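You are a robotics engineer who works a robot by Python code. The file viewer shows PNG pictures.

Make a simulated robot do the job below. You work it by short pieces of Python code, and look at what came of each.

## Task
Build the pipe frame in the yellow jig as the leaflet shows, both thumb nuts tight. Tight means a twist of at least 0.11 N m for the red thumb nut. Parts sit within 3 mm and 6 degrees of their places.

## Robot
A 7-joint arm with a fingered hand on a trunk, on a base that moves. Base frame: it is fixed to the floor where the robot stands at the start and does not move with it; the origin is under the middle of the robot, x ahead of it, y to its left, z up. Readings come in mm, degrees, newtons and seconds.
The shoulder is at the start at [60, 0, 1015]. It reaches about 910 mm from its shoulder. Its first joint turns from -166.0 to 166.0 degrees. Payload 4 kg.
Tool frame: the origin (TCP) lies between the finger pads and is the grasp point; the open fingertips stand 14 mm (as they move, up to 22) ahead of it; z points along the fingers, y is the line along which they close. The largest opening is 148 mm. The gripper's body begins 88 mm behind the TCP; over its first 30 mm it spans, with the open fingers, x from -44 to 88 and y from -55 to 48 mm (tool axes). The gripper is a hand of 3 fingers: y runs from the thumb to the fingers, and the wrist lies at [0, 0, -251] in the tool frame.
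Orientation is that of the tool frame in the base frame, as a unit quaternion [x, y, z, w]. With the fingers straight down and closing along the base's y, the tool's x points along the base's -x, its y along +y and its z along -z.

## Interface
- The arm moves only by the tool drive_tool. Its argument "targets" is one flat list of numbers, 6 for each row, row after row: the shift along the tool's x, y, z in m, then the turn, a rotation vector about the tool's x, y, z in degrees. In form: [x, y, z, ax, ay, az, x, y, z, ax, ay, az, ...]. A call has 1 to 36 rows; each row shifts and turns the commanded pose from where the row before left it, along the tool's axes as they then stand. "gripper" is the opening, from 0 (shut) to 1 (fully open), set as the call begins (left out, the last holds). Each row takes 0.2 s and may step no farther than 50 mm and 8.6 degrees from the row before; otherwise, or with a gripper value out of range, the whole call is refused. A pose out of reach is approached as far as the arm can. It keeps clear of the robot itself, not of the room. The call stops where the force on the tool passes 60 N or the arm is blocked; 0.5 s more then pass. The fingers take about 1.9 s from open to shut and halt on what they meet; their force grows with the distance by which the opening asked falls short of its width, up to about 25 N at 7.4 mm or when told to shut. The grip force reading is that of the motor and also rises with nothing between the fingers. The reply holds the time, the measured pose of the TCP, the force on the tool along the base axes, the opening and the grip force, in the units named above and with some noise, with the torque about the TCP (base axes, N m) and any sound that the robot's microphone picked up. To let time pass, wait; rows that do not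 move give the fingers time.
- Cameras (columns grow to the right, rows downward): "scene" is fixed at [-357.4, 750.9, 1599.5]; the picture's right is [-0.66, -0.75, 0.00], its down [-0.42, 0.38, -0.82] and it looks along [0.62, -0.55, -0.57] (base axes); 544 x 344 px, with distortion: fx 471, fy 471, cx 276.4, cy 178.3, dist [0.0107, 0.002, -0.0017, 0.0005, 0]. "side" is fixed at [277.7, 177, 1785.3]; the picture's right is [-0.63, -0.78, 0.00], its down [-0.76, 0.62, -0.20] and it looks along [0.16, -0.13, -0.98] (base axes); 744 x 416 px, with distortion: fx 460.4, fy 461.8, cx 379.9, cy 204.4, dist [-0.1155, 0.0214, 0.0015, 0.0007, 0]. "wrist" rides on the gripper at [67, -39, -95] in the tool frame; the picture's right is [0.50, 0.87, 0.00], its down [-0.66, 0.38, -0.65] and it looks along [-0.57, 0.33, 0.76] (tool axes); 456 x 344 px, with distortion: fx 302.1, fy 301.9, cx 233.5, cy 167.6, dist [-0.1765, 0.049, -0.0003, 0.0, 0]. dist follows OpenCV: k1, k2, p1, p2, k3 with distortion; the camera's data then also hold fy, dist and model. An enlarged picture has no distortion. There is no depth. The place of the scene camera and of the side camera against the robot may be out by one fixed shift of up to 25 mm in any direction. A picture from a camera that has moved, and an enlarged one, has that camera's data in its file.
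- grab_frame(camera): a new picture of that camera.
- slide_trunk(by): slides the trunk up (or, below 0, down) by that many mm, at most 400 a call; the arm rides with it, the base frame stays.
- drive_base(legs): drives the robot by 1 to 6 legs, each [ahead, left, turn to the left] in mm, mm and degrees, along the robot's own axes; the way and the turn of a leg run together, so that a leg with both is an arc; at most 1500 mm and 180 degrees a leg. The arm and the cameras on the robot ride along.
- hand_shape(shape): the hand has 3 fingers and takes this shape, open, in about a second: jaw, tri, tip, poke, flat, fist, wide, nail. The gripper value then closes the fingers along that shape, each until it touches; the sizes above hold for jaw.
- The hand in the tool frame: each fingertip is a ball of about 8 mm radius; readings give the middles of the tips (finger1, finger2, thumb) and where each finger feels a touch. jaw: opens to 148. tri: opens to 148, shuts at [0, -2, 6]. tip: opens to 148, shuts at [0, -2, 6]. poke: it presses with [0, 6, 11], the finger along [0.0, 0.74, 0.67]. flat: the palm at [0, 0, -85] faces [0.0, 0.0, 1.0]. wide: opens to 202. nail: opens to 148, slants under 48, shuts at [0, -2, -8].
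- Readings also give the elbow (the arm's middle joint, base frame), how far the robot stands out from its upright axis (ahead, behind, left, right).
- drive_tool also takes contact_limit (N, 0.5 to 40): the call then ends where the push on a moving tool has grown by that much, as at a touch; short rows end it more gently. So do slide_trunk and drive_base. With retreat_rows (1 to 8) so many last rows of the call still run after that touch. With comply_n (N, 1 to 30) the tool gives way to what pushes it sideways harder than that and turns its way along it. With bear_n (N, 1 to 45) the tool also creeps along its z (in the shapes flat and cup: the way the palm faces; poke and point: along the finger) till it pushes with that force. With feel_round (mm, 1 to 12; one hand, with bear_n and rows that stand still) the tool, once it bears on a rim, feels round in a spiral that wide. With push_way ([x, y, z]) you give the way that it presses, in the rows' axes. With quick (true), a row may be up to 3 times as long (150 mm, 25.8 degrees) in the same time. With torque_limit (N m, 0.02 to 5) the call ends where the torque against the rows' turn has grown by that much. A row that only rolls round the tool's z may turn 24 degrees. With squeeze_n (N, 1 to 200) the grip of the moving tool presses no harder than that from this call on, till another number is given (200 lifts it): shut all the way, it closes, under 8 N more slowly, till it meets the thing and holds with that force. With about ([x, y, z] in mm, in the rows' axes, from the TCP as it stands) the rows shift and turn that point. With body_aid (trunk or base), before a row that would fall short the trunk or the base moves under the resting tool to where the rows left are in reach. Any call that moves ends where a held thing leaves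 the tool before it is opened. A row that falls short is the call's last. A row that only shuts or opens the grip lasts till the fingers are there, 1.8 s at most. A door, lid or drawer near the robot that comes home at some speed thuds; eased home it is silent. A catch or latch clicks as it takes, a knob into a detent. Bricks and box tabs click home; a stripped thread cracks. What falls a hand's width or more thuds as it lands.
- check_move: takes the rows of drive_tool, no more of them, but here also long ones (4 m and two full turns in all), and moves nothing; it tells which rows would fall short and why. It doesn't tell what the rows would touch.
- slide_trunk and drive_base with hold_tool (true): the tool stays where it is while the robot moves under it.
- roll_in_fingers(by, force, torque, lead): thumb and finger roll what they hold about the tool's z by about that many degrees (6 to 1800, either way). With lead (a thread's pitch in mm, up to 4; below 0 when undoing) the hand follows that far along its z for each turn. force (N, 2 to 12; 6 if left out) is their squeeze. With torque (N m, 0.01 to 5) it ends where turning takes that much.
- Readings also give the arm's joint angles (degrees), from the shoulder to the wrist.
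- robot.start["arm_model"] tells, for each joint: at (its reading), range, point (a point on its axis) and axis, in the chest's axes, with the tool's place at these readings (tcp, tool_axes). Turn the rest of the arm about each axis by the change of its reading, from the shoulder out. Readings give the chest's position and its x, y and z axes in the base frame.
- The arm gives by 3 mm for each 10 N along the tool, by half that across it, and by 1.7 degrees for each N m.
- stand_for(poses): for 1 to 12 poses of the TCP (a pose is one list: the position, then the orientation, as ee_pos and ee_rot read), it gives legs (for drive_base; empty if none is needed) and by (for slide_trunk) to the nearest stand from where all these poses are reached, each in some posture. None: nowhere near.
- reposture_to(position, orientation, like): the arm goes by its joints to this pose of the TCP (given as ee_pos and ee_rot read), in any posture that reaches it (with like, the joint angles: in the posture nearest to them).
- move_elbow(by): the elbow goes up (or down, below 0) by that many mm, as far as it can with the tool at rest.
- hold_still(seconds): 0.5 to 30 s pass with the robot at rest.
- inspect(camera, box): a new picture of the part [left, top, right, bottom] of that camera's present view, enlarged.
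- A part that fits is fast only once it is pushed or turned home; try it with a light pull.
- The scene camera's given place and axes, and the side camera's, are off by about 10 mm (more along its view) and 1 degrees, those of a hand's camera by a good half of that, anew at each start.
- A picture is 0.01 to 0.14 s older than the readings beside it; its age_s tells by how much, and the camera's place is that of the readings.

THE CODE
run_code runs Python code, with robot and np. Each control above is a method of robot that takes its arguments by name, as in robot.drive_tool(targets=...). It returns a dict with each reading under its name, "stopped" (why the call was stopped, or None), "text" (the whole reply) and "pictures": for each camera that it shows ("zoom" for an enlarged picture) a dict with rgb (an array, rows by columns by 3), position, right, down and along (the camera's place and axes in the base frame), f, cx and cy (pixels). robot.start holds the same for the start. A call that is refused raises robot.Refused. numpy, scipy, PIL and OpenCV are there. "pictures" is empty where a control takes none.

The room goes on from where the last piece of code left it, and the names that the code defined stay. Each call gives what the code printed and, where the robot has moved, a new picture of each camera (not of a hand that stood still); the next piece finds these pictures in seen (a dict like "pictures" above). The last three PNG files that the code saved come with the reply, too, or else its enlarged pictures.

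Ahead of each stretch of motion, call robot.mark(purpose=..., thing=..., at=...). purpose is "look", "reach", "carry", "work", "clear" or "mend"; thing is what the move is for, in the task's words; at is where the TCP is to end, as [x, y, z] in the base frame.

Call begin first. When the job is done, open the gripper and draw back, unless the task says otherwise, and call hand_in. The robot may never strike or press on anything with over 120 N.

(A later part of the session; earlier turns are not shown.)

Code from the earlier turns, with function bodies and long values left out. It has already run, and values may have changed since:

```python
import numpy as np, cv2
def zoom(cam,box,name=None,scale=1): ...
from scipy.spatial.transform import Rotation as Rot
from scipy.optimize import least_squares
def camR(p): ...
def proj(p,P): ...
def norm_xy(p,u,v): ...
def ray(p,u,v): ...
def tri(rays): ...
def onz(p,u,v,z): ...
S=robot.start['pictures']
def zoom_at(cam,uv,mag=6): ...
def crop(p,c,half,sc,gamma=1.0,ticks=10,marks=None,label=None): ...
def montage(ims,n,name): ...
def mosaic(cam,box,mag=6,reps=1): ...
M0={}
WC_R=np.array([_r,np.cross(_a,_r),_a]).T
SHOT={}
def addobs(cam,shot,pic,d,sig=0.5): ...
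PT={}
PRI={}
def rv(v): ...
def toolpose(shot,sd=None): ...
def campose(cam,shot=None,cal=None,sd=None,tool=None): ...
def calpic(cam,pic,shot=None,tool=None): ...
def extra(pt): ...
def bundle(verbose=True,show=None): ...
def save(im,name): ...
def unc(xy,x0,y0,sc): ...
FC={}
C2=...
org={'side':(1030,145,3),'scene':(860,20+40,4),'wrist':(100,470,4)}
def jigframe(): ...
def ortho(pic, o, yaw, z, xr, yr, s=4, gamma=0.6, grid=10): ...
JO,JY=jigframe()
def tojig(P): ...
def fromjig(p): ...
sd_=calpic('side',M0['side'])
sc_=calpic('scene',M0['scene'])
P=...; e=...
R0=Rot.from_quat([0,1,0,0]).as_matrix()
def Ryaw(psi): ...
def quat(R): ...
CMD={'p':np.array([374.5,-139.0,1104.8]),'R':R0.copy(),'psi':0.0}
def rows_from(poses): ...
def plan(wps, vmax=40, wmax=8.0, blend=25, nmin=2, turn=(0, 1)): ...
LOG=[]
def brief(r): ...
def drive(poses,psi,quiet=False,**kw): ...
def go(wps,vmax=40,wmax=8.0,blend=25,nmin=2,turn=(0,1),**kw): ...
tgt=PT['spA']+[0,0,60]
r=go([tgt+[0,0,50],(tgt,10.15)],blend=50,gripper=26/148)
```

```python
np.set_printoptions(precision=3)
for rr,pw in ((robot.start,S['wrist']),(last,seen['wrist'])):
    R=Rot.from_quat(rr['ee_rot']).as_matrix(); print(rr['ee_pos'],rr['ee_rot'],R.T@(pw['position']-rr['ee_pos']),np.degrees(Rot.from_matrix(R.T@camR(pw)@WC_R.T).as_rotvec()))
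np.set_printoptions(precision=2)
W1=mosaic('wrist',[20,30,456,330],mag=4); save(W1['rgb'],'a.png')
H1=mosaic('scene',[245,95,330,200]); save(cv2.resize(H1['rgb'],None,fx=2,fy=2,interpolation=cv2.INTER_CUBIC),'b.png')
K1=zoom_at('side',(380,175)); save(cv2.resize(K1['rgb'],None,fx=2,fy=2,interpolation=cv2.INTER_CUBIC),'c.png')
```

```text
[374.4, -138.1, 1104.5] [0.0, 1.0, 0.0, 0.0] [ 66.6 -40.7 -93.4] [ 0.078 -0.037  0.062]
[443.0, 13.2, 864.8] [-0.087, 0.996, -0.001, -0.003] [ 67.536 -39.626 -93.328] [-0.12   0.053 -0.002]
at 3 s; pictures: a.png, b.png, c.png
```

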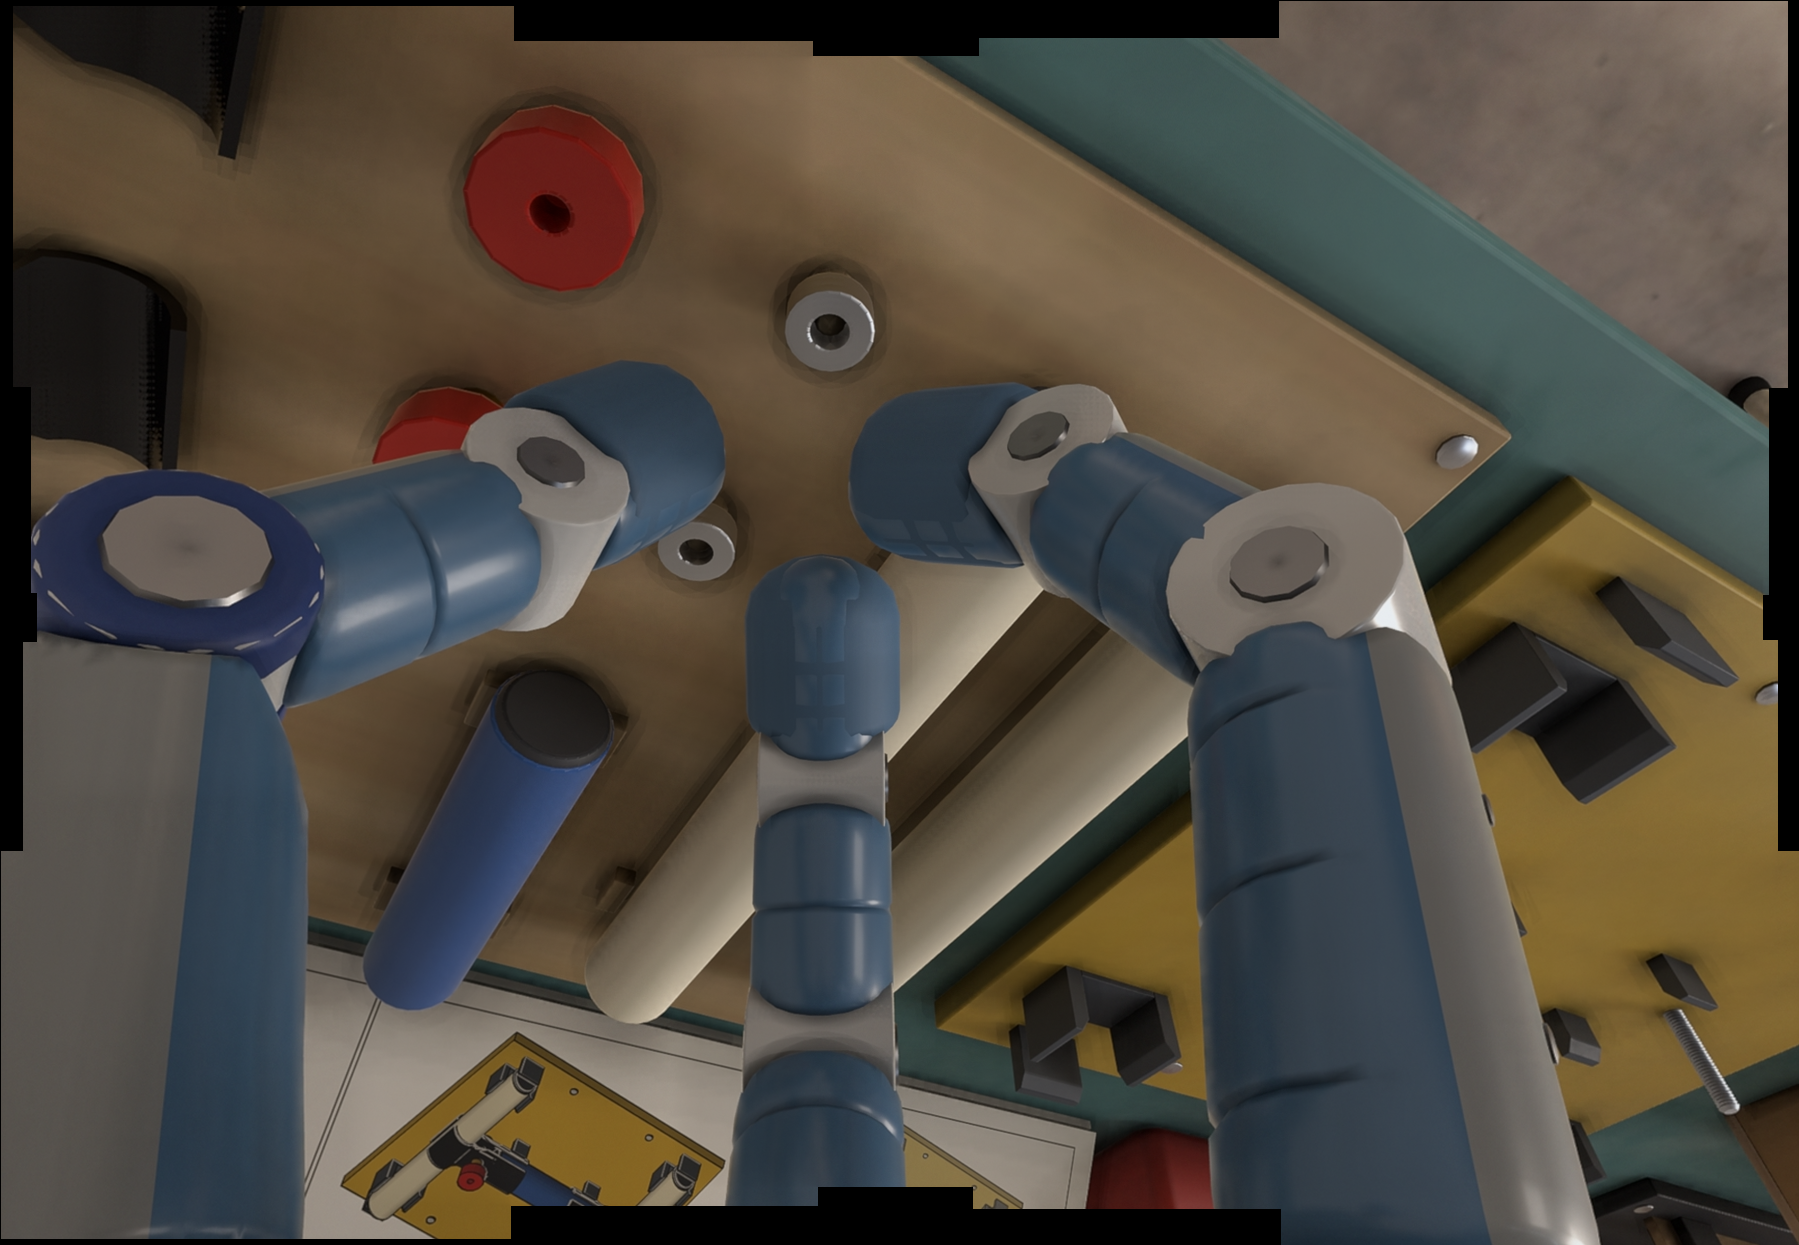

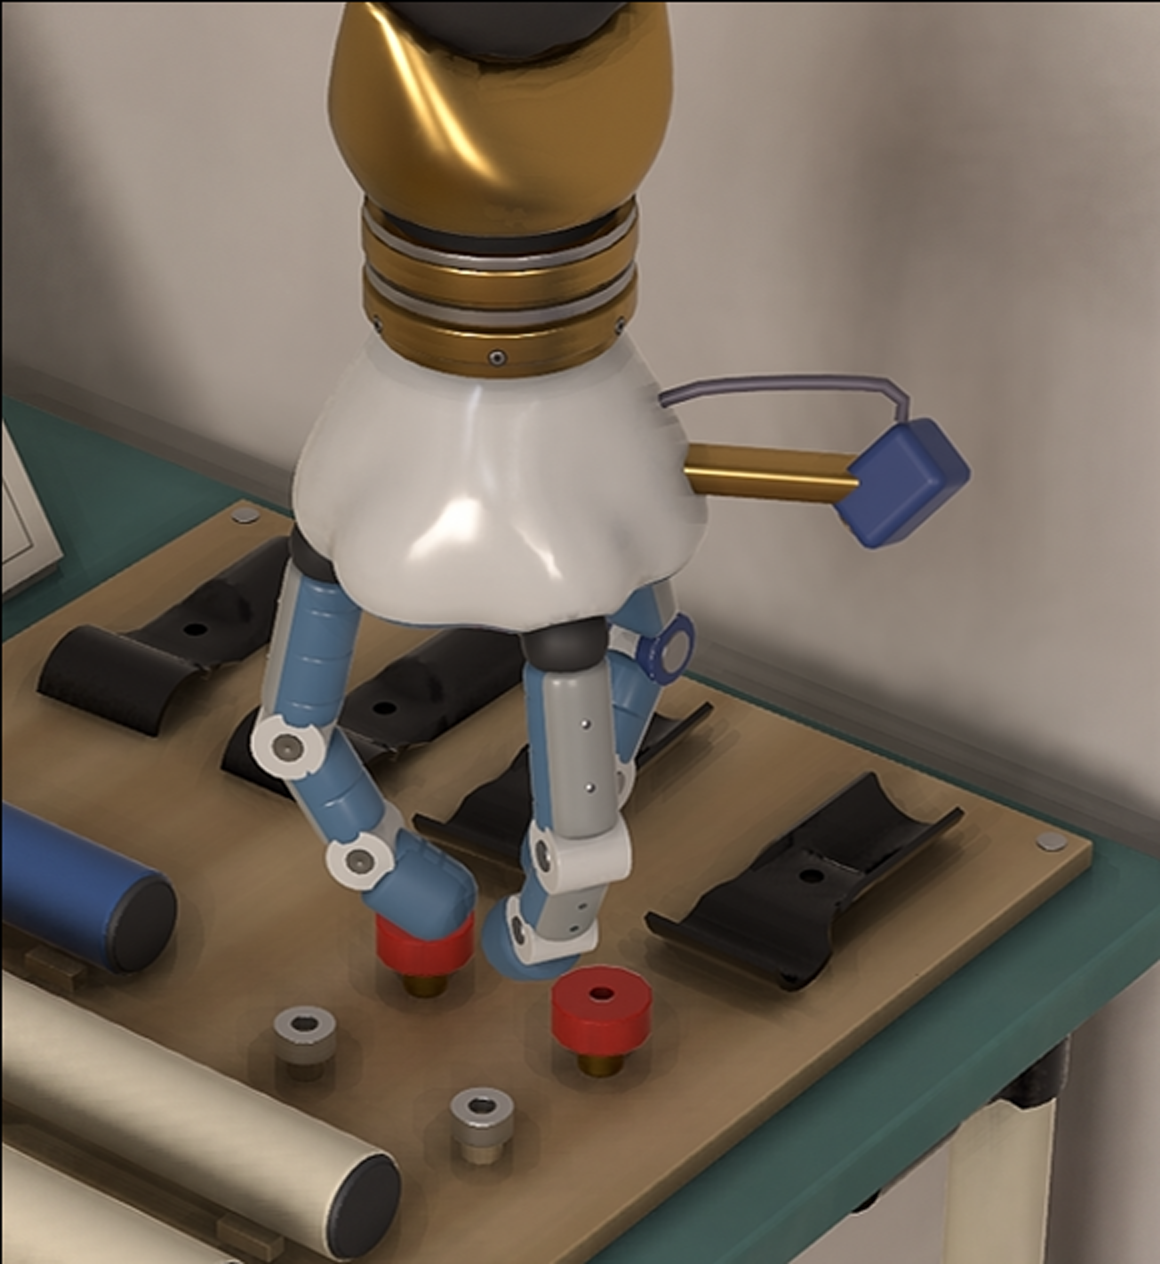

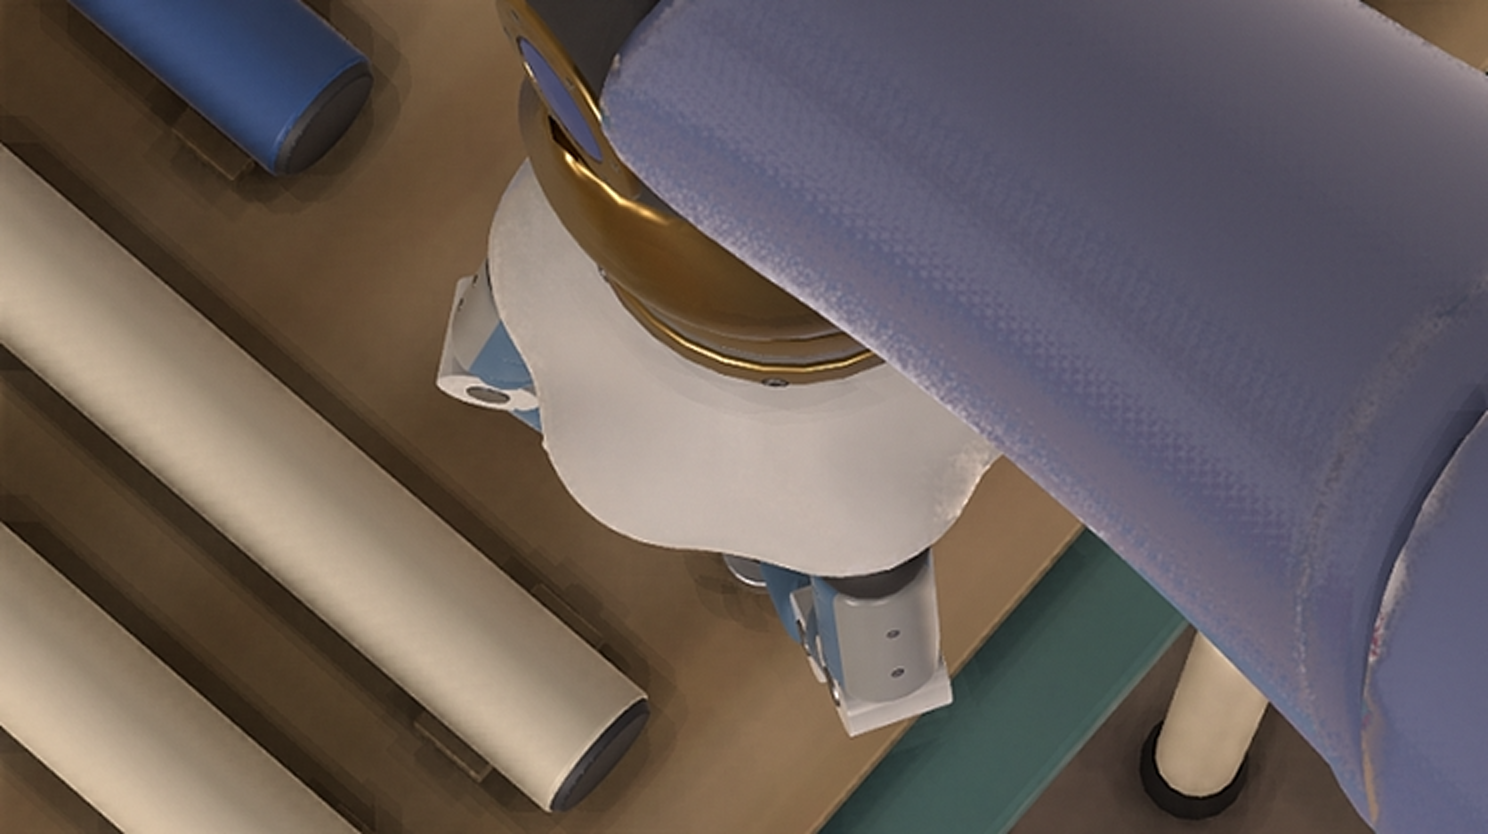

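```python
from scipy.ndimage import map_coordinates, gaussian_filter
def circfit(pic,P,rad,tol=0.9,n=np.array([0,0,1.]),iters=3,sign=0,arc=None,gam=0.6):
    # refine the centre of a circle in its plane; returns centre pixel, radius, rms, 3D centre
    img=gaussian_filter((pic['rgb']/255.)**gam,(0.7,0.7,0)); P=np.array(P,float)
    e1=np.cross(n,[0,1,0]); e1/=np.linalg.norm(e1); e2=np.cross(n,e1)
    th=np.linspace(0,2*np.pi,72,endpoint=False) if arc is None else np.radians(np.linspace(*arc,60))
    D=np.outer(np.cos(th),e1)+np.outer(np.sin(th),e2); r=rad
    for it in range(iters):
        rs=np.linspace(r-tol,r+tol,61); Q=P+D[:,None,:]*rs[None,:,None]; uv=proj(pic,Q.reshape(-1,3))
        v=np.stack([map_coordinates(img[...,c],[uv[:,1],uv[:,0]],order=1,mode='nearest') for c in range(3)],-1).reshape(len(th),-1,3)
        dv=np.gradient(v,axis=1); g=np.linalg.norm(dv,axis=2) if sign==0 else sign*dv.sum(2)
        rr=rs[np.argmax(g[:,2:-2],1)+2]
        s=least_squares(lambda x:rr-(x[2]+x[0]*np.cos(th)+x[1]*np.sin(th)),[0,0,r],loss='cauchy',f_scale=0.12)
        P=P+s.x[0]*e1+s.x[1]*e2; r=s.x[2]; tol=max(tol*0.6,0.5)
    return proj(pic,P)[0],r,float(np.median(np.abs(s.fun))),P
def newshot(r=None):
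    r=r or last; k=max(SHOT)+1; SHOT[k]=(np.array(r['ee_pos'],float),Rot.from_quat(r['ee_rot']).as_matrix()); return k
SHOT[0]=(np.array(robot.start['ee_pos'],float),R0.copy())
k1=newshot()
q=calpic('wrist',W1,k1); d={}
for n,uv,rad in [('nutA',(551,213),2.9),('spA',(829,331),7.3),('spB',(696,551),3.2),('T4',(1457,451),3.9)]:
    c,r_,e,_=circfit(q,onz(q,*uv,PT[n][2]),rad); print(n,c,r_,e,'pred',proj(q,PT[n])[0]); d[n]=tuple(c)+(0.8,)
d.update(sLt=(1731.5,1109,2.),sLb=(1673,1015,2.))
GW=d
GS={'@r1':(188,162),'@r2':(248.3,178.7),'@r3':(310,163)}
GK={'@r2':(387.5,191),'@r1':(302,136,2.)}
ims=[crop(W1,np.array(uv[:2]),55,2,marks=uv[:2],label=k) for k,uv in d.items()]+[crop(H1,np.array(uv[:2]),18,6,marks=uv[:2],label=k) for k,uv in GS.items()]+[crop(K1,np.array(uv[:2]),18,6,marks=uv[:2],label=k) for k,uv in GK.items()]
montage(ims,6,'a.png')
```

```text
nutA [549.45 213.57] 2.7919262252176784 0.03285417509279731 pred [530.47 204.06]
spA [829.48 331.65] 7.210369913161547 0.034112605659617934 pred [819.35 326.17]
spB [695.94 551.58] 3.1442140948725394 0.05465189163450024 pred [684.21 551.84]
T4 [1456.87  452.41] 3.785248028539335 0.060373197795767775 pred [1462.72  450.72]
at 3 s; pictures: a.png
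```

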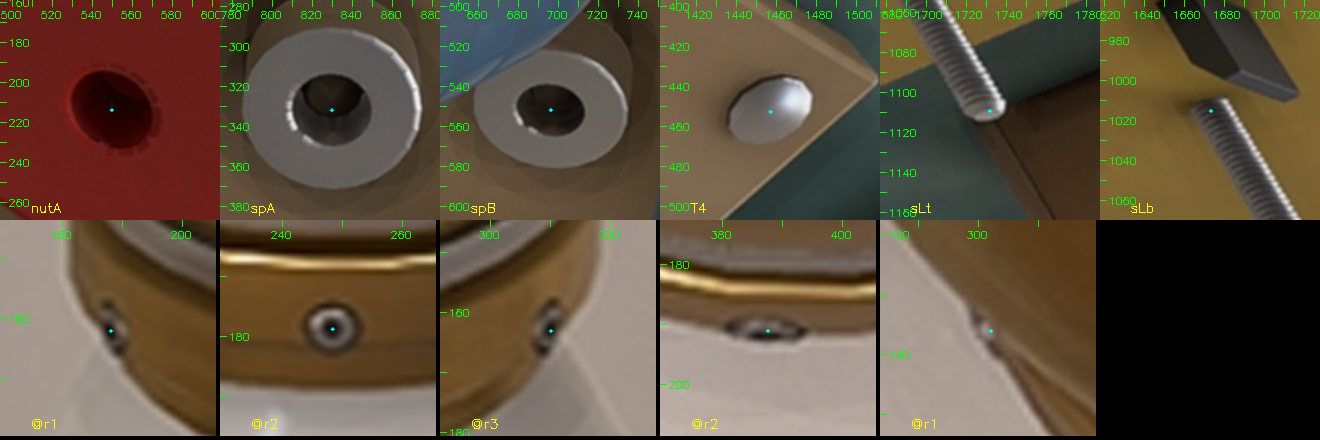

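```python
GW['sLb']=(1672.5,1013.5,2.)
GW.update({'@c1b':(1278,563,2.),'@c2b':(1039,435,2.)})
GS.update({'@r1':(188.3,162.3),'@r2':(248.2,178.6),'@r3':(310,162.6),'@c1a':(143.5,374),'@c2a':(179.5,430.3),'@c1b':(271.5,428,1.),'@c2b':(259.3,465.5,1.),'@c1t':(336.5,325,1.)})
GK={'@r2':(387.3,191,0.7),'@c1a':(244,197,1.)}
GW.pop('@c1b');GW.pop('@c2b')
addobs('wrist',k1,W1,GW); addobs('scene',k1,H1,GS); addobs('side',k1,K1,GK)
# corner features of the clamps also tie the first three views together
for c in FC: addobs(c,0,M0[c],FC[c],1.2)
bundle(2,show=['spA','spB','nutA','nutB','sRt','sLt','sRb','T1','T2','T3','T4','J1','J4','@r2','@f1','@a1','@c1a'])
JO,JY=jigframe(); print(JO,JY,np.linalg.norm(PT['sRt']-PT['sLt']))
tp,tR=toolpose(k1)
def onplane(pic,uv,P0,n):
    o,d=ray(pic,*uv[:2]); return o+d*((P0-o)@n)/(d@n)
q=calpic('scene',H1); u=np.array([-0.866,0.5,0]); l=np.array([0.5,0.866,0])
for n,off in (('@c1a',8.5),('@c2a',7.8)):
    P=tR.T@(onplane(q,GS[n],tp+tR@(l*off),tR@l)-tp); print(n,P@u,P[2])
q=calpic('wrist',W1,k1); u=np.array([0,-1.,0]); l=np.array([1.,0,0])
for uv,off in (((187,547),9.),((551,461),8.)):
    P=tR.T@(onplane(q,uv,tp+tR@(l*off),tR@l)-tp); print('thumb',P@u,P[2])
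u=np.array([0.866,0.5,0]); l=np.array([0.5,-0.866,0])
for uv,off in (((1278,563),8.5),((1039,435),7.8)):
    P=tR.T@(onplane(q,uv,tp+tR@(l*off),tR@l)-tp); print('f1',P@u,P[2])
im=W1['rgb'].copy()
def drawball(im,pic,C,r,col=(0,255,0)):
    o=np.array(pic['position']); d=C-o; D=np.linalg.norm(d); d/=D; e1=np.cross(d,[0,0.1,1]); e1/=np.linalg.norm(e1); e2=np.cross(d,e1)
    t=np.linspace(0,2*np.pi,60); rr=r*np.sqrt(1-r*r/D/D); uv=proj(pic,C-d*r*r/D+rr*(np.outer(np.cos(t),e1)+np.outer(np.sin(t),e2)))
    cv2.polylines(im,[(uv*16).astype(np.int32)],True,col,1,cv2.LINE_AA,4)
for t in last['fingertips']: drawball(im,q,tp+tR@np.array(t),8)
save(im[200:900,400:1200],'a.png')
im=H1['rgb'].copy(); q=calpic('scene',H1)
for t in last['fingertips']: drawball(im,q,tp+tR@np.array(t),8)
save(cv2.resize(im[330:600,100:400],None,fx=3,fy=3,interpolation=cv2.INTER_CUBIC),'b.png')
```

```text
rms 0.36777317301943185
side [-14.27  -8.54 -17.77   0.08   0.16   0.22] +- [1.36 1.32 2.51 0.08 0.08 0.14]
scene [ -4.94 -10.31 -16.74   0.12   0.13   0.01] +- [3.02 3.09 2.3  0.06 0.05 0.14]
wrist [ 8.25  1.64 -3.06 -0.76  0.42 -0.21] +- [0.57 0.57 1.15 0.11 0.09 0.11]
shot 0 [ 0.1   0.22 -0.22 -0.02 -0.02 -0.04]
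shot 1 [-0.08 -0.2   0.26  0.09  0.02  0.03]
@a1 [-52.85  40.73 -45.63] +- [0.21 0.31 1.05]
@c1a [-36.89  31.28 -37.04] +- [0.43 0.5  1.13]
@f1 [71.17 40.99  6.78] +- [0.42 0.38 1.09]
@r2 [  17.89   23.81 -151.56] +- [0.15 0.16 1.1 ]
J1 [600.28 293.59 789.64] +- [1.11 1.27 1.39]
J4 [363.71 352.38 789.66] +- [1.04 1.36 1.39]
T1 [ 717.37 -137.09  787.74] +- [1.31 1.05 1.33]
T2 [ 449.01 -184.77  787.74] +- [0.82 0.88 1.32]
T3 [660.89 180.1  787.73] +- [1.11 1.1  1.33]
T4 [392.67 132.38 787.73] +- [0.69 0.89 1.32]
nutA [453.87 -30.26 807.99] +- [0.67 0.73 1.3 ]
nutB [507.68 -20.65 807.99] +- [0.73 0.74 1.3 ]
sLt [468.65 397.48 821.19] +- [1.14 1.46 1.38]
sRb [495.14 248.71 789.37] +- [0.92 1.12 1.42]
sRt [495.15 248.68 821.19] +- [0.92 1.12 1.37]
spA [445.73  15.7  800.86] +- [0.65 0.74 1.31]
spB [499.61  25.23 800.85] +- [0.72 0.76 1.31]
[481.9  323.1  789.37] 10.098001068119755 151.13823190210283
@c1a 47.39368770271563 -36.95791859499603
@c2a 31.358490216405155 -7.490539825416801
thumb 54.072563016897895 -38.59661511649448
thumb 32.989174363925066 -12.08859866717875
f1 47.31135294479054 -36.747159174315016
f1 31.481291856130785 -6.7030821646413585
at 3 s; pictures: a.png, b.png
```

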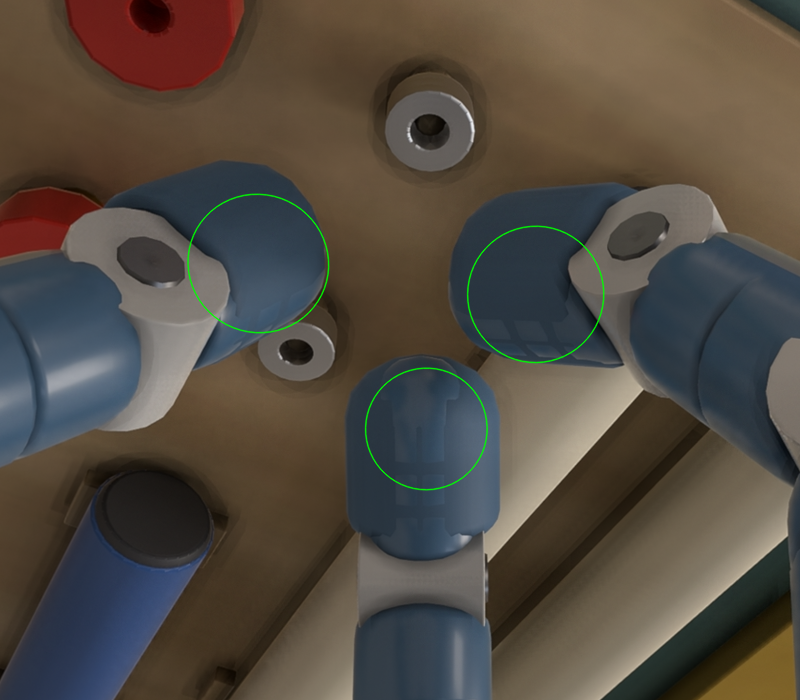

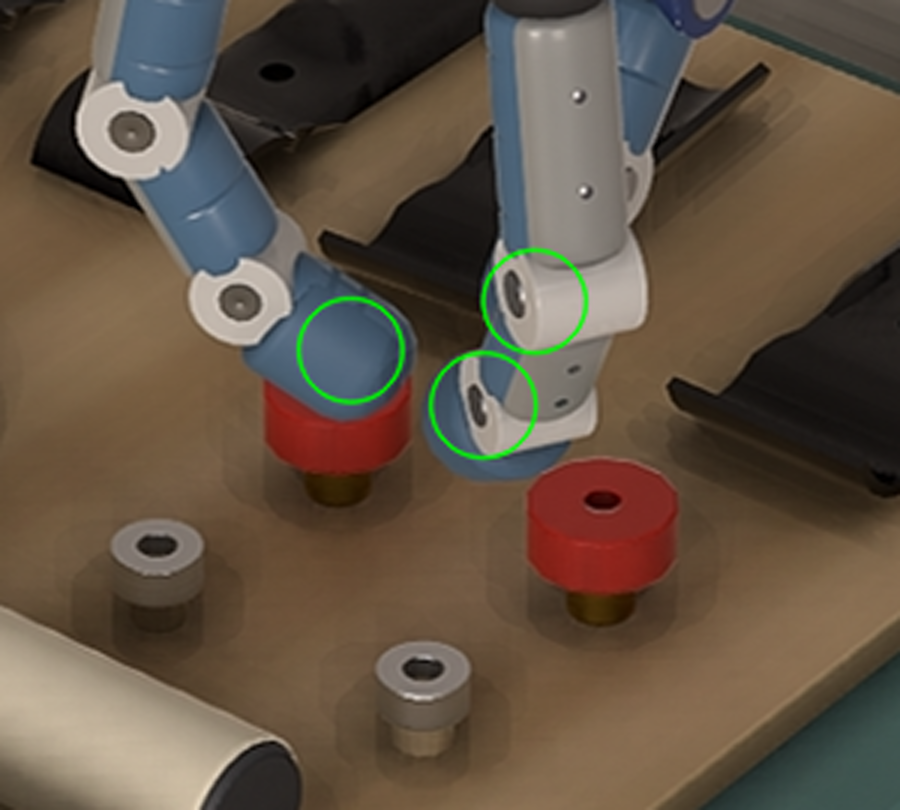

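```python
def err(): return np.array(last['ee_pos'])-CMD['p']
psi=-17
gc=np.array([0,-3.5,0])
T=PT['spA']-Ryaw(psi)@gc; T[2]=818
r=go([(T-err(),psi)],vmax=15,gripper=34/148)
```

```text
t: 5.1
ee_pos: [448.2, 20.2, 816.9]
ee_rot: [0.148, 0.989, -0.001, -0.001]
force: [-0.8, 0.3, 0.2]
ft_torque: [-0.01, -0.03, -0.04]
width: 34.1
grasp_force: 0.0
shape: tip
fingertips: [[20.9, 13.4, 5.9], [-22.0, 12.7, 5.4], [0.2, -24.8, 6.0]]
joint angles: [-20.4, 25.3, -20.4, 120.0, 14.3, 37.1, -82.8]
elbow: [227.6, 48.6, 1305.8]
joints allow a turn about the tool's z of: [300.0, -160.0]
trunk travel left (down, up): [-450.0, 140.0]
robot x, y, heading: [1.9, 1.6, -0.1]
stands out: [514.0, 350.0, 329.0, 315.0]
chest position: [-0.5, -0.2, 1015.4]
chest axes: [[1.0, 0.0, 0.0], [0.0, 1.0, -0.0001], [0.0, 0.0001, 1.0]]
cmd [448.67  18.18 817.75] meas-cmd [-0.47  2.02 -0.85] rot [-0.1   0.13 -0.02]
at 5 s; pictures: scene, wrist, side
```

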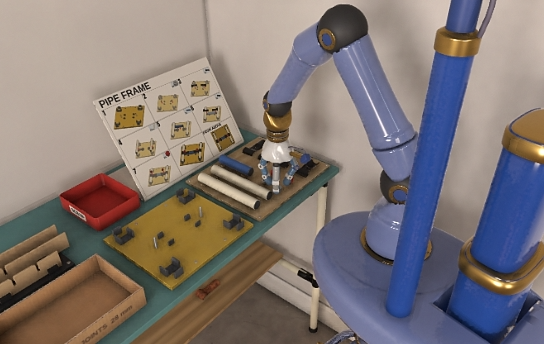

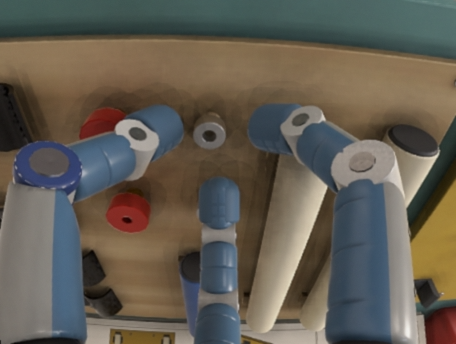

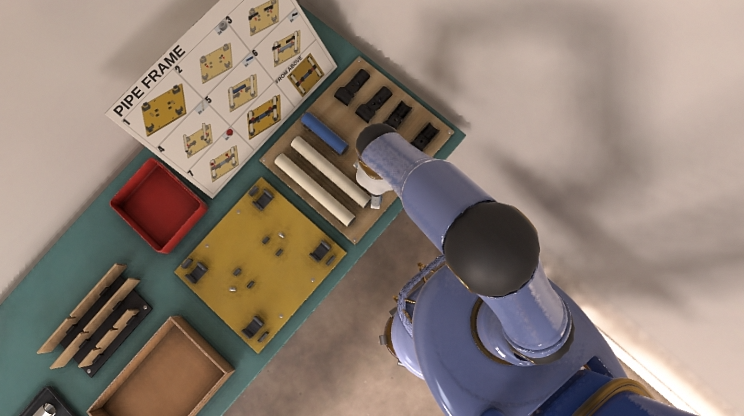

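```python
k2=newshot()
W2=mosaic('wrist',[60,70,370,290],mag=4)
H2=zoom_at('scene',(278,168)); H2b=zoom_at('scene',(278,135)); K2=zoom_at('side',(375,185))
q=calpic('wrist',W2,k2); d={}
for n,rad in [('spA',7.3),('nutB',2.9)]:
    c,r_,e,_=circfit(q,PT[n],rad,tol=1.5); print(n,c,r_,e,'pred',proj(q,PT[n])[0]); d[n]=tuple(c)+(0.7,)
def ringfit(pic,P,n):
    c,r_,e,_=circfit(pic,P,2.0,tol=0.9,n=n); return c,r_,e
def ringobs(cam,pic,k,minc=0.3):
    tp,tR=toolpose(k); q=calpic(cam,pic); out={}
    for j in range(6):
        Pt=rv([0,0,-60*(j-2)])@PT['@r2']; P=tp+tR@Pt; n=tR@(Pt*[1,1,0]); n/=np.linalg.norm(n)
        v=q['position']-P; v/=np.linalg.norm(v)
        if v@n>minc: out['@r%d'%j]=proj(q,P)[0]
    return out
ro=ringobs('scene',H2b,k2); print(ro)
tp,tR=toolpose(k2)
im=W2['rgb'].copy()
for t in last['fingertips']: drawball(im,q,tp+tR@np.array(t),10)
save(im,'a.png')
im=H2['rgb'].copy(); qq=calpic('scene',H2)
for t in last['fingertips']: drawball(im,qq,tp+tR@np.array(t),10)
save(cv2.resize(im,None,fx=2,fy=2,interpolation=cv2.INTER_CUBIC),'b.png')
montage([crop(H2b,uv,18,6,marks=uv,label=k) for k,uv in ro.items()]+[crop(W2,np.array(uv[:2]),70,2,marks=uv[:2],label=k) for k,uv in d.items()],5,'c.png')
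```

```text
spA [629.01 287.27] 7.433061347271403 0.0394388726164423 pred [627.29 291.94]
nutB [305.11 612.  ] 2.865044264805421 0.03454914244862484 pred [304.21 616.37]
{'@r2': array([235.29, 206.37]), '@r3': array([303.85, 205.38])}
at 5 s; pictures: a.png, b.png, c.png
```

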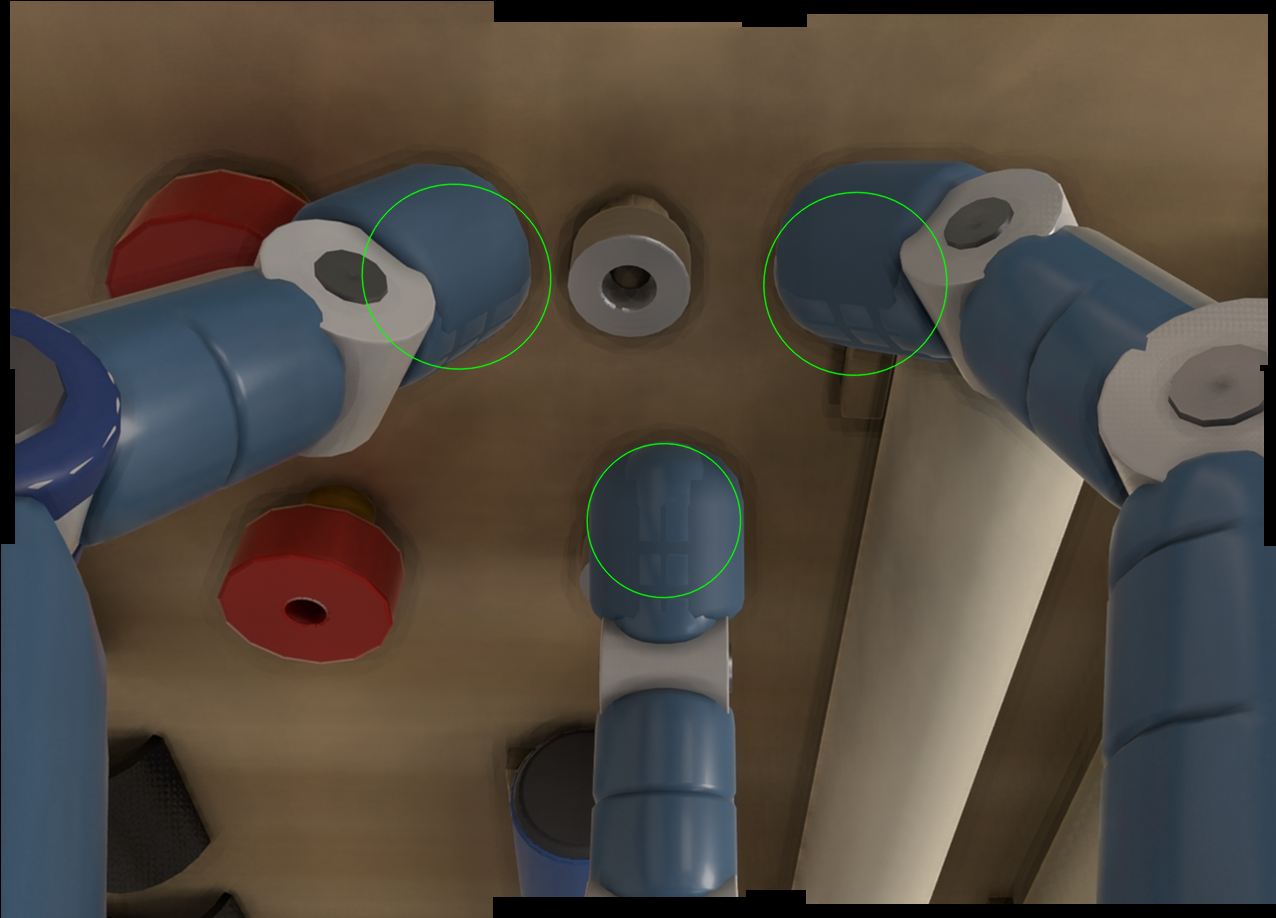

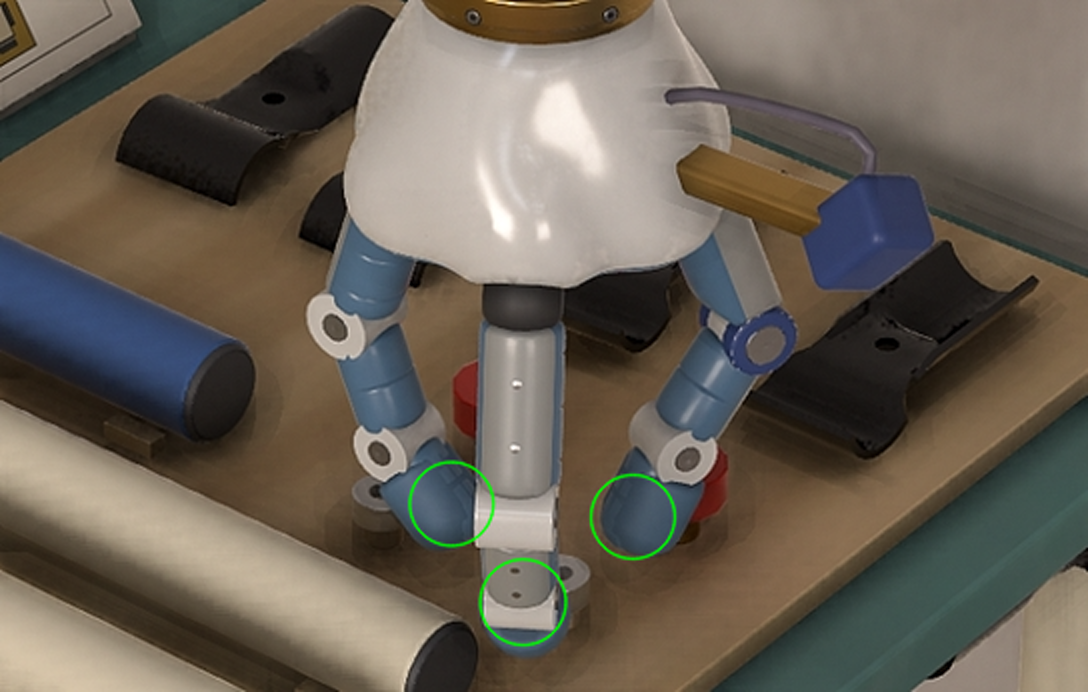

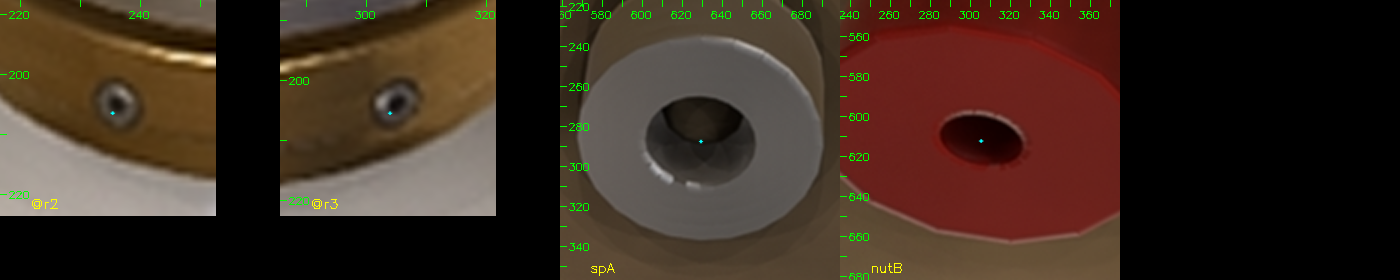

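```python
addobs('wrist',k2,W2,d); addobs('scene',k2,H2b,{'@r2':(236,204.9),'@r3':(304.7,203.8)})
for n in ('@f1','@f2','@f3'): PRI[n]=(PRI[n][0],np.array([.5,.5,2.0]))
SHOWN=['spA','spB','nutA','nutB','sRt','sLt','T4','J4','@r2','@f1']
bundle(2,show=SHOWN); JO,JY=jigframe()
tp,tR=toolpose(k2); print('spacer in tool',tR.T@(PT['spA']-tp))
gc=np.array([0,-1.5,0])
T=PT['spA']-Ryaw(psi)@gc; T[2]=PT['spA'][2]+3.3
e=tp-CMD['p']
r=go([(T-e,psi)],vmax=6,contact_limit=4)
```

```text
rms 0.3646105003568659
side [-14.13  -8.29 -16.91   0.09   0.19   0.21] +- [1.26 1.22 2.38 0.08 0.08 0.13]
scene [ -5.6   -8.85 -16.17   0.11   0.13  -0.02] +- [2.64 2.74 2.27 0.06 0.05 0.13]
wrist [ 8.39  1.85 -3.21 -0.78  0.42 -0.2 ] +- [0.53 0.49 1.32 0.1  0.09 0.11]
shot 0 [ 0.    0.16 -0.22 -0.04 -0.   -0.06]
shot 1 [-0.11 -0.08  0.    0.06  0.03  0.01]
shot 2 [ 0.13 -0.06  0.26  0.05 -0.02  0.05]
@f1 [71.33 41.01  6.96] +- [0.51 0.46 1.34]
@r2 [  17.92   23.85 -151.67] +- [0.14 0.15 1.29]
J4 [363.61 353.11 789.35] +- [0.95 1.09 1.46]
T4 [392.51 132.86 787.44] +- [0.61 0.72 1.4 ]
nutA [453.72 -29.96 807.73] +- [0.58 0.61 1.38]
nutB [507.58 -20.41 807.73] +- [0.64 0.63 1.38]
sLt [468.69 398.22 820.89] +- [1.05 1.16 1.46]
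sRt [495.15 249.25 820.89] +- [0.83 0.89 1.46]
spA [445.58  16.06 800.57] +- [0.57 0.6  1.4 ]
spB [499.52  25.57 800.56] +- [0.62 0.63 1.4 ]
spacer in tool [ 1.41 -4.69 16.59]
t: 6.4
ee_pos: [447.0, 14.6, 804.6]
ee_rot: [0.147, 0.989, -0.001, 0.0]
force: [0.2, 0.4, 0.4]
ft_torque: [0.03, 0.02, -0.02]
width: 34.1
grasp_force: 0.1
shape: tip
fingertips: [[20.9, 13.4, 5.9], [-22.0, 12.7, 5.4], [0.2, -24.8, 6.0]]
joint angles: [-18.9, 26.7, -19.5, 120.9, 15.2, 34.9, -84.4]
elbow: [235.0, 47.6, 1298.8]
joints allow a turn about the tool's z of: [300.0, -160.0]
trunk travel left (down, up): [-450.0, 140.0]
robot x, y, heading: [1.9, 1.6, -0.1]
stands out: [512.0, 350.0, 329.0, 315.0]
chest position: [-0.5, -0.2, 1015.4]
chest axes: [[1.0, 0.0, 0.0], [0.0, 1.0, -0.0001], [0.0, 0.0001, 1.0]]
cmd [446.36  15.53 804.47] meas-cmd [ 0.64 -0.93  0.13] rot [-0.11  0.02  0.09]
at 6 s; pictures: scene, wrist, side
```

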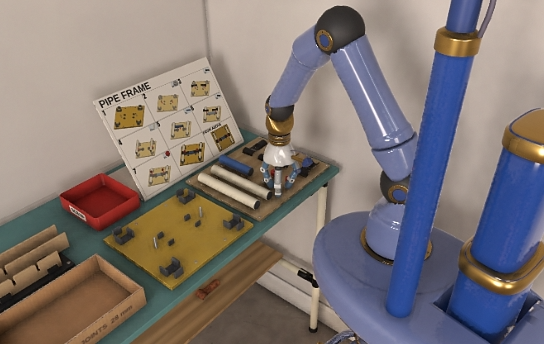

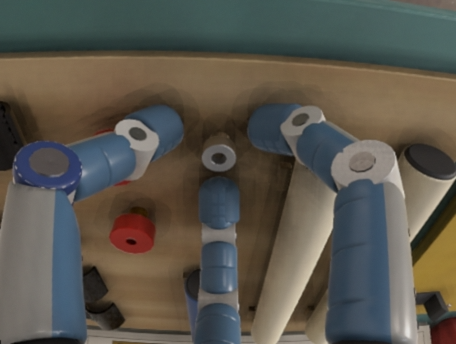

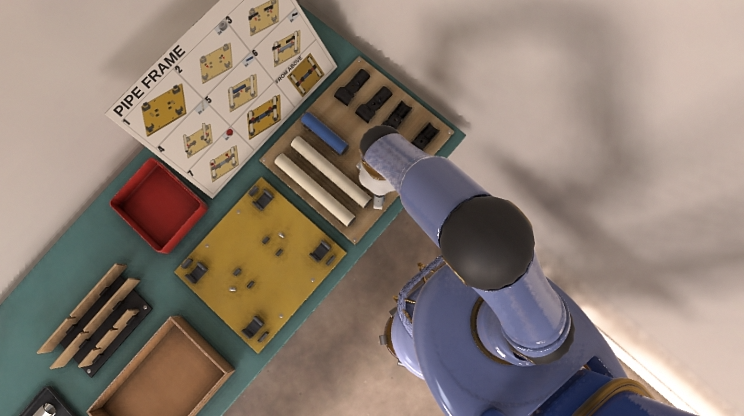

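```python
k3=newshot()
W3=mosaic('wrist',[95,90,300,265],mag=4)
H3=zoom_at('scene',(278,175)); H3b=zoom_at('scene',(278,140))
q=calpic('wrist',W3,k3); d={}
for n,rad in [('spA',7.3),('nutB',2.9)]:
    c,r_,e,P=circfit(q,PT[n],rad,tol=2.0); print(n,c,r_,e,'pred',proj(q,PT[n])[0],P-PT[n]); d[n]=tuple(c)+(0.7,)
def autoring(cam,pic,k,minc=0.55):
    ro=ringobs(cam,pic,k,minc); out={}
    g=cv2.cvtColor(pic['rgb'],cv2.COLOR_RGB2HSV).astype(float); B=gaussian_filter(pic['rgb'][...,2].astype(float)-0.55*pic['rgb'][...,0],0.7)
    for n,uv in ro.items():
        c=np.array(uv,float)
        if not(12<c[0]<B.shape[1]-12 and 12<c[1]<B.shape[0]-12): continue
        for it in range(5):
            x,y=np.meshgrid(np.arange(-9,9.1,.5),np.arange(-9,9.1,.5)); v=map_coordinates(B,[y+c[1],x+c[0]],order=1)
            m=(x*x+y*y<(8 if it<2 else 6.5)**2); bg=np.median(v[x*x+y*y>49]); w=(v>bg+0.4*(np.percentile(v[m],90)-bg))*m
            c=c+[(w*x).sum()/w.sum(),(w*y).sum()/w.sum()]
        out[n]=c
    return out
ro=autoring('scene',H3b,k3); print(ro,ringobs('scene',H3b,k3))
tp,tR=toolpose(k3); print('spacer in tool',tR.T@(PT['spA']-tp))
save(W3['rgb'],'a.png'); save(cv2.resize(H3['rgb'],None,fx=2,fy=2,interpolation=cv2.INTER_CUBIC),'b.png')
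montage([crop(H3b,uv,18,6,marks=uv,label=k) for k,uv in ro.items()]+[crop(W3,np.array(uv[:2]),70,2,marks=uv[:2],label=k) for k,uv in d.items()],5,'c.png')
```

```text
spA [514.55 286.75] 7.483733416851416 0.050621974796516866 pred [519.05 282.07] [ 0.77 -0.36  0.  ]
nutB [159.53 620.39] 2.886758145597146 0.025784339288095204 pred [162.13 616.61] [ 0.96 -0.34  0.  ]
{'@r2': array([248.36, 198.  ]), '@r3': array([316.29, 196.83])} {'@r2': array([247.78, 197.47]), '@r3': array([315.84, 196.47])}
spacer in tool [1.78 0.99 4.02]
at 6 s; pictures: a.png, b.png, c.png
```

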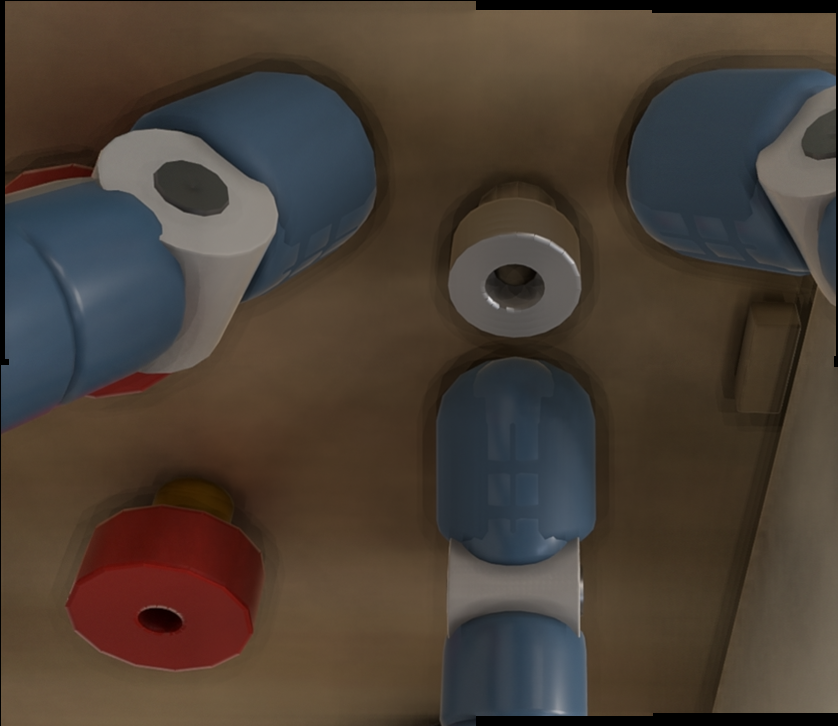

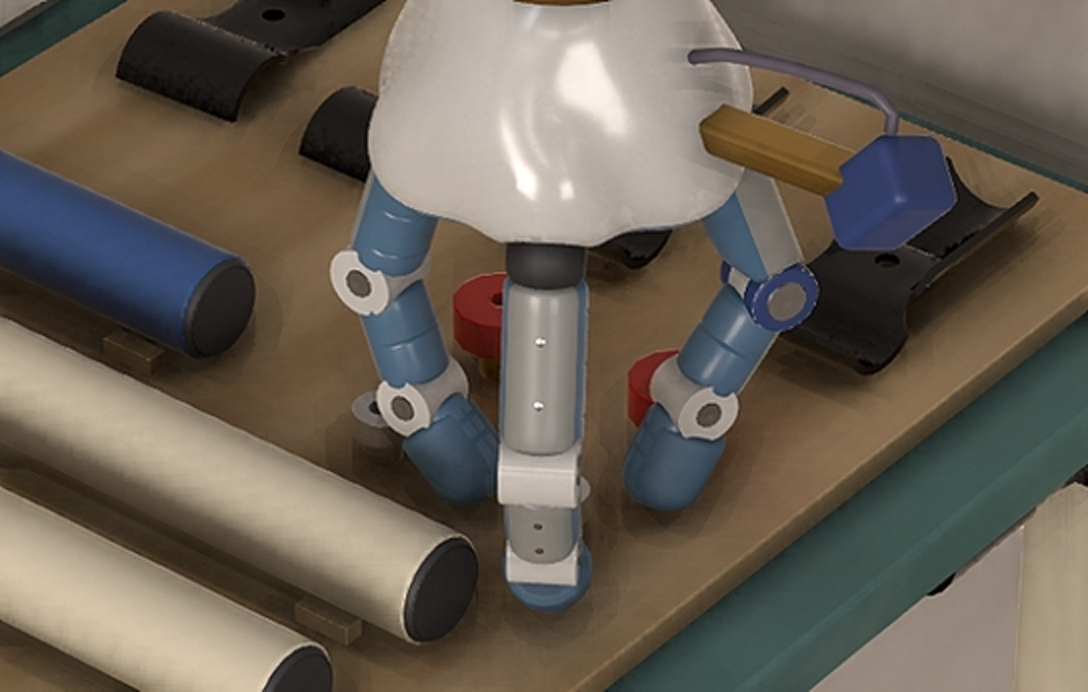

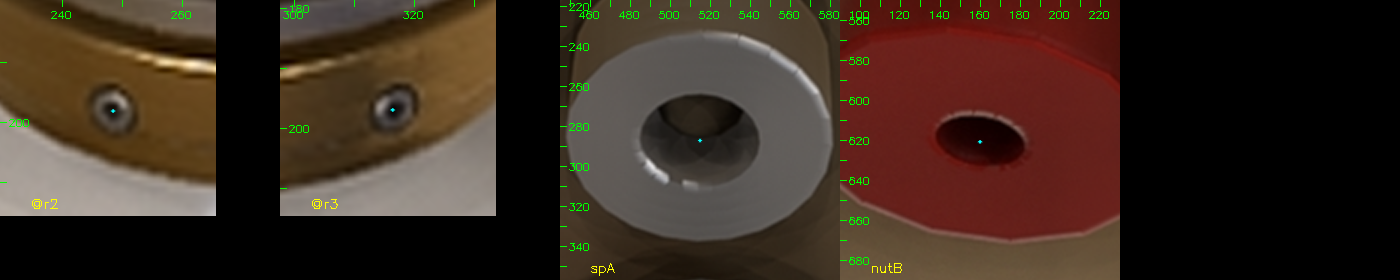

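```python
addobs('wrist',k3,W3,d); addobs('scene',k3,H3b,ro)
def hold(n=1,**kw): return drive([(CMD['p'],CMD['R'])]*n,CMD['psi'],**kw)
r=hold(1,gripper=0,squeeze_n=7)
```

```text
t: 7.9
ee_pos: [447.1, 14.7, 804.6]
ee_rot: [0.147, 0.989, -0.001, 0.0]
force: [-0.1, 0.4, -0.4]
mean force: [0.09, 0.07, 0.04]
ft_torque: [-0.03, 0.01, -0.02]
width: 11.4
grasp_force: 7.3
shape: tip
fingertips: [[10.7, 6.9, 6.2], [-11.0, 5.5, 5.4], [0.2, -13.1, 5.6]]
touch: [[6.4, 2.7, 6.1], [-6.0, 3.9, 5.6], [1.0, -7.7, 5.0]]
joint angles: [-18.9, 26.7, -19.5, 120.9, 15.2, 34.9, -84.4]
elbow: [235.0, 47.6, 1298.8]
joints allow a turn about the tool's z of: [300.0, -160.0]
trunk travel left (down, up): [-450.0, 140.0]
robot x, y, heading: [1.9, 1.6, -0.1]
stands out: [504.0, 350.0, 329.0, 315.0]
chest position: [-0.4, -0.2, 1015.3]
chest axes: [[1.0, 0.0, -0.0001], [0.0, 1.0, -0.0001], [0.0001, 0.0001, 1.0]]
cmd [446.36  15.53 804.47] meas-cmd [ 0.74 -0.83  0.13] rot [-0.11  0.02  0.09]
at 8 s; pictures: scene, wrist, side
```

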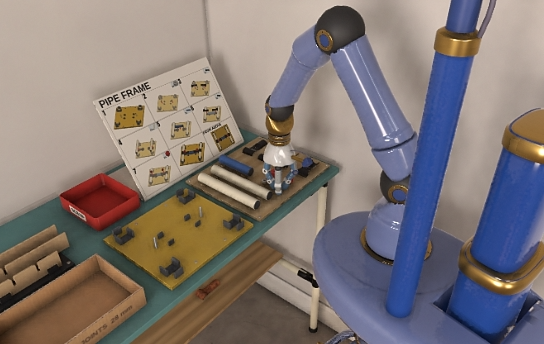

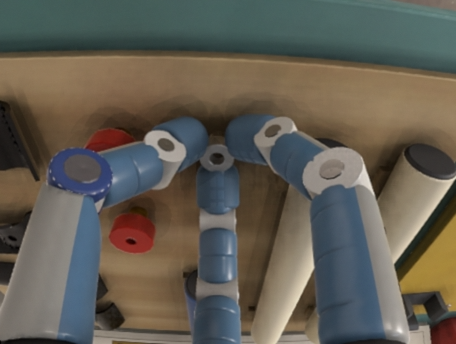

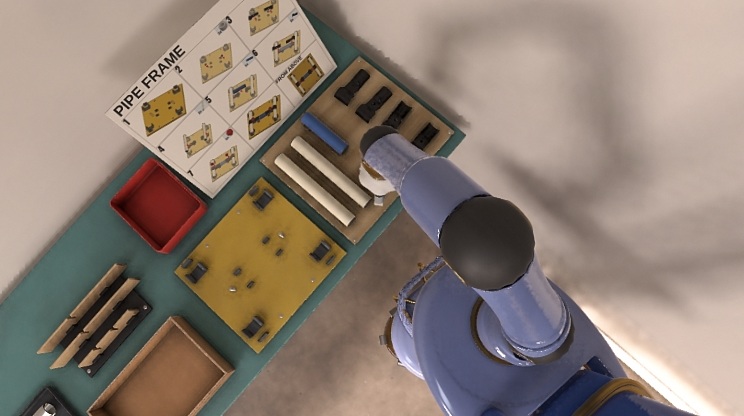

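```python
Wg=zoom_at('wrist',(218,160),6); q=calpic('wrist',Wg,k3); tp,tR=toolpose(k3)
c,r_,e,P=circfit(q,PT['spA'],3.2,tol=2.0); print(c,r_,e,tR.T@(P-tp)); sp_t=tR.T@(P-tp)
psi=-50
T=PT['sLt']+[0,0,19]
robot.mark(purpose='carry',thing='first spacer onto the left stud',at=[float(x) for x in PT['sLb']+[0,0,17]])
p0=CMD['p'].copy()
poses=[(p0+[0,0,z],CMD['R']) for z in (4,12)]
CMD_s=dict(CMD); CMD['p']=p0+[0,0,12]
ps,_=plan([p0+[0,0,70],np.r_[T[:2],875],(T,psi)],vmax=42,blend=35,turn=(0.1,0.9)); CMD.update(CMD_s)
r=drive(poses+ps,psi)
```

```text
[221.28 166.95] 3.3855683513409973 0.026948125392725064 [0.36 0.17 4.02]
t: 11.5
ee_pos: [468.3, 399.3, 840.5]
ee_rot: [0.421, 0.907, -0.001, 0.002]
force: [-0.2, -0.4, -0.1]
ft_torque: [0.01, -0.01, 0.02]
width: 11.0
grasp_force: 7.1
shape: tip
fingertips: [[10.7, 6.9, 6.2], [-10.7, 6.4, 6.6], [0.2, -13.1, 5.6]]
touch: [[7.0, 2.9, 6.0], [-5.8, 3.3, 6.0], [1.2, -6.9, 5.6]]
joint angles: [-56.0, 48.6, -20.1, 72.3, 16.9, 61.9, -6.0]
elbow: [223.1, 218.3, 1214.2]
joints allow a turn about the tool's z of: [200.0, -200.0]
trunk travel left (down, up): [-450.0, 140.0]
robot x, y, heading: [1.9, 1.6, -0.1]
stands out: [524.0, 350.0, 457.0, 315.0]
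chest position: [-0.5, -0.1, 1015.3]
chest axes: [[1.0, 0.0, 0.0], [0.0, 1.0, -0.0002], [0.0, 0.0002, 1.0]]
cmd [468.69 398.22 839.89] meas-cmd [-0.39  1.08  0.61] rot [-0.2  -0.16  0.2 ]
at 12 s; pictures: scene, wrist, side, 166_zoom.png
```

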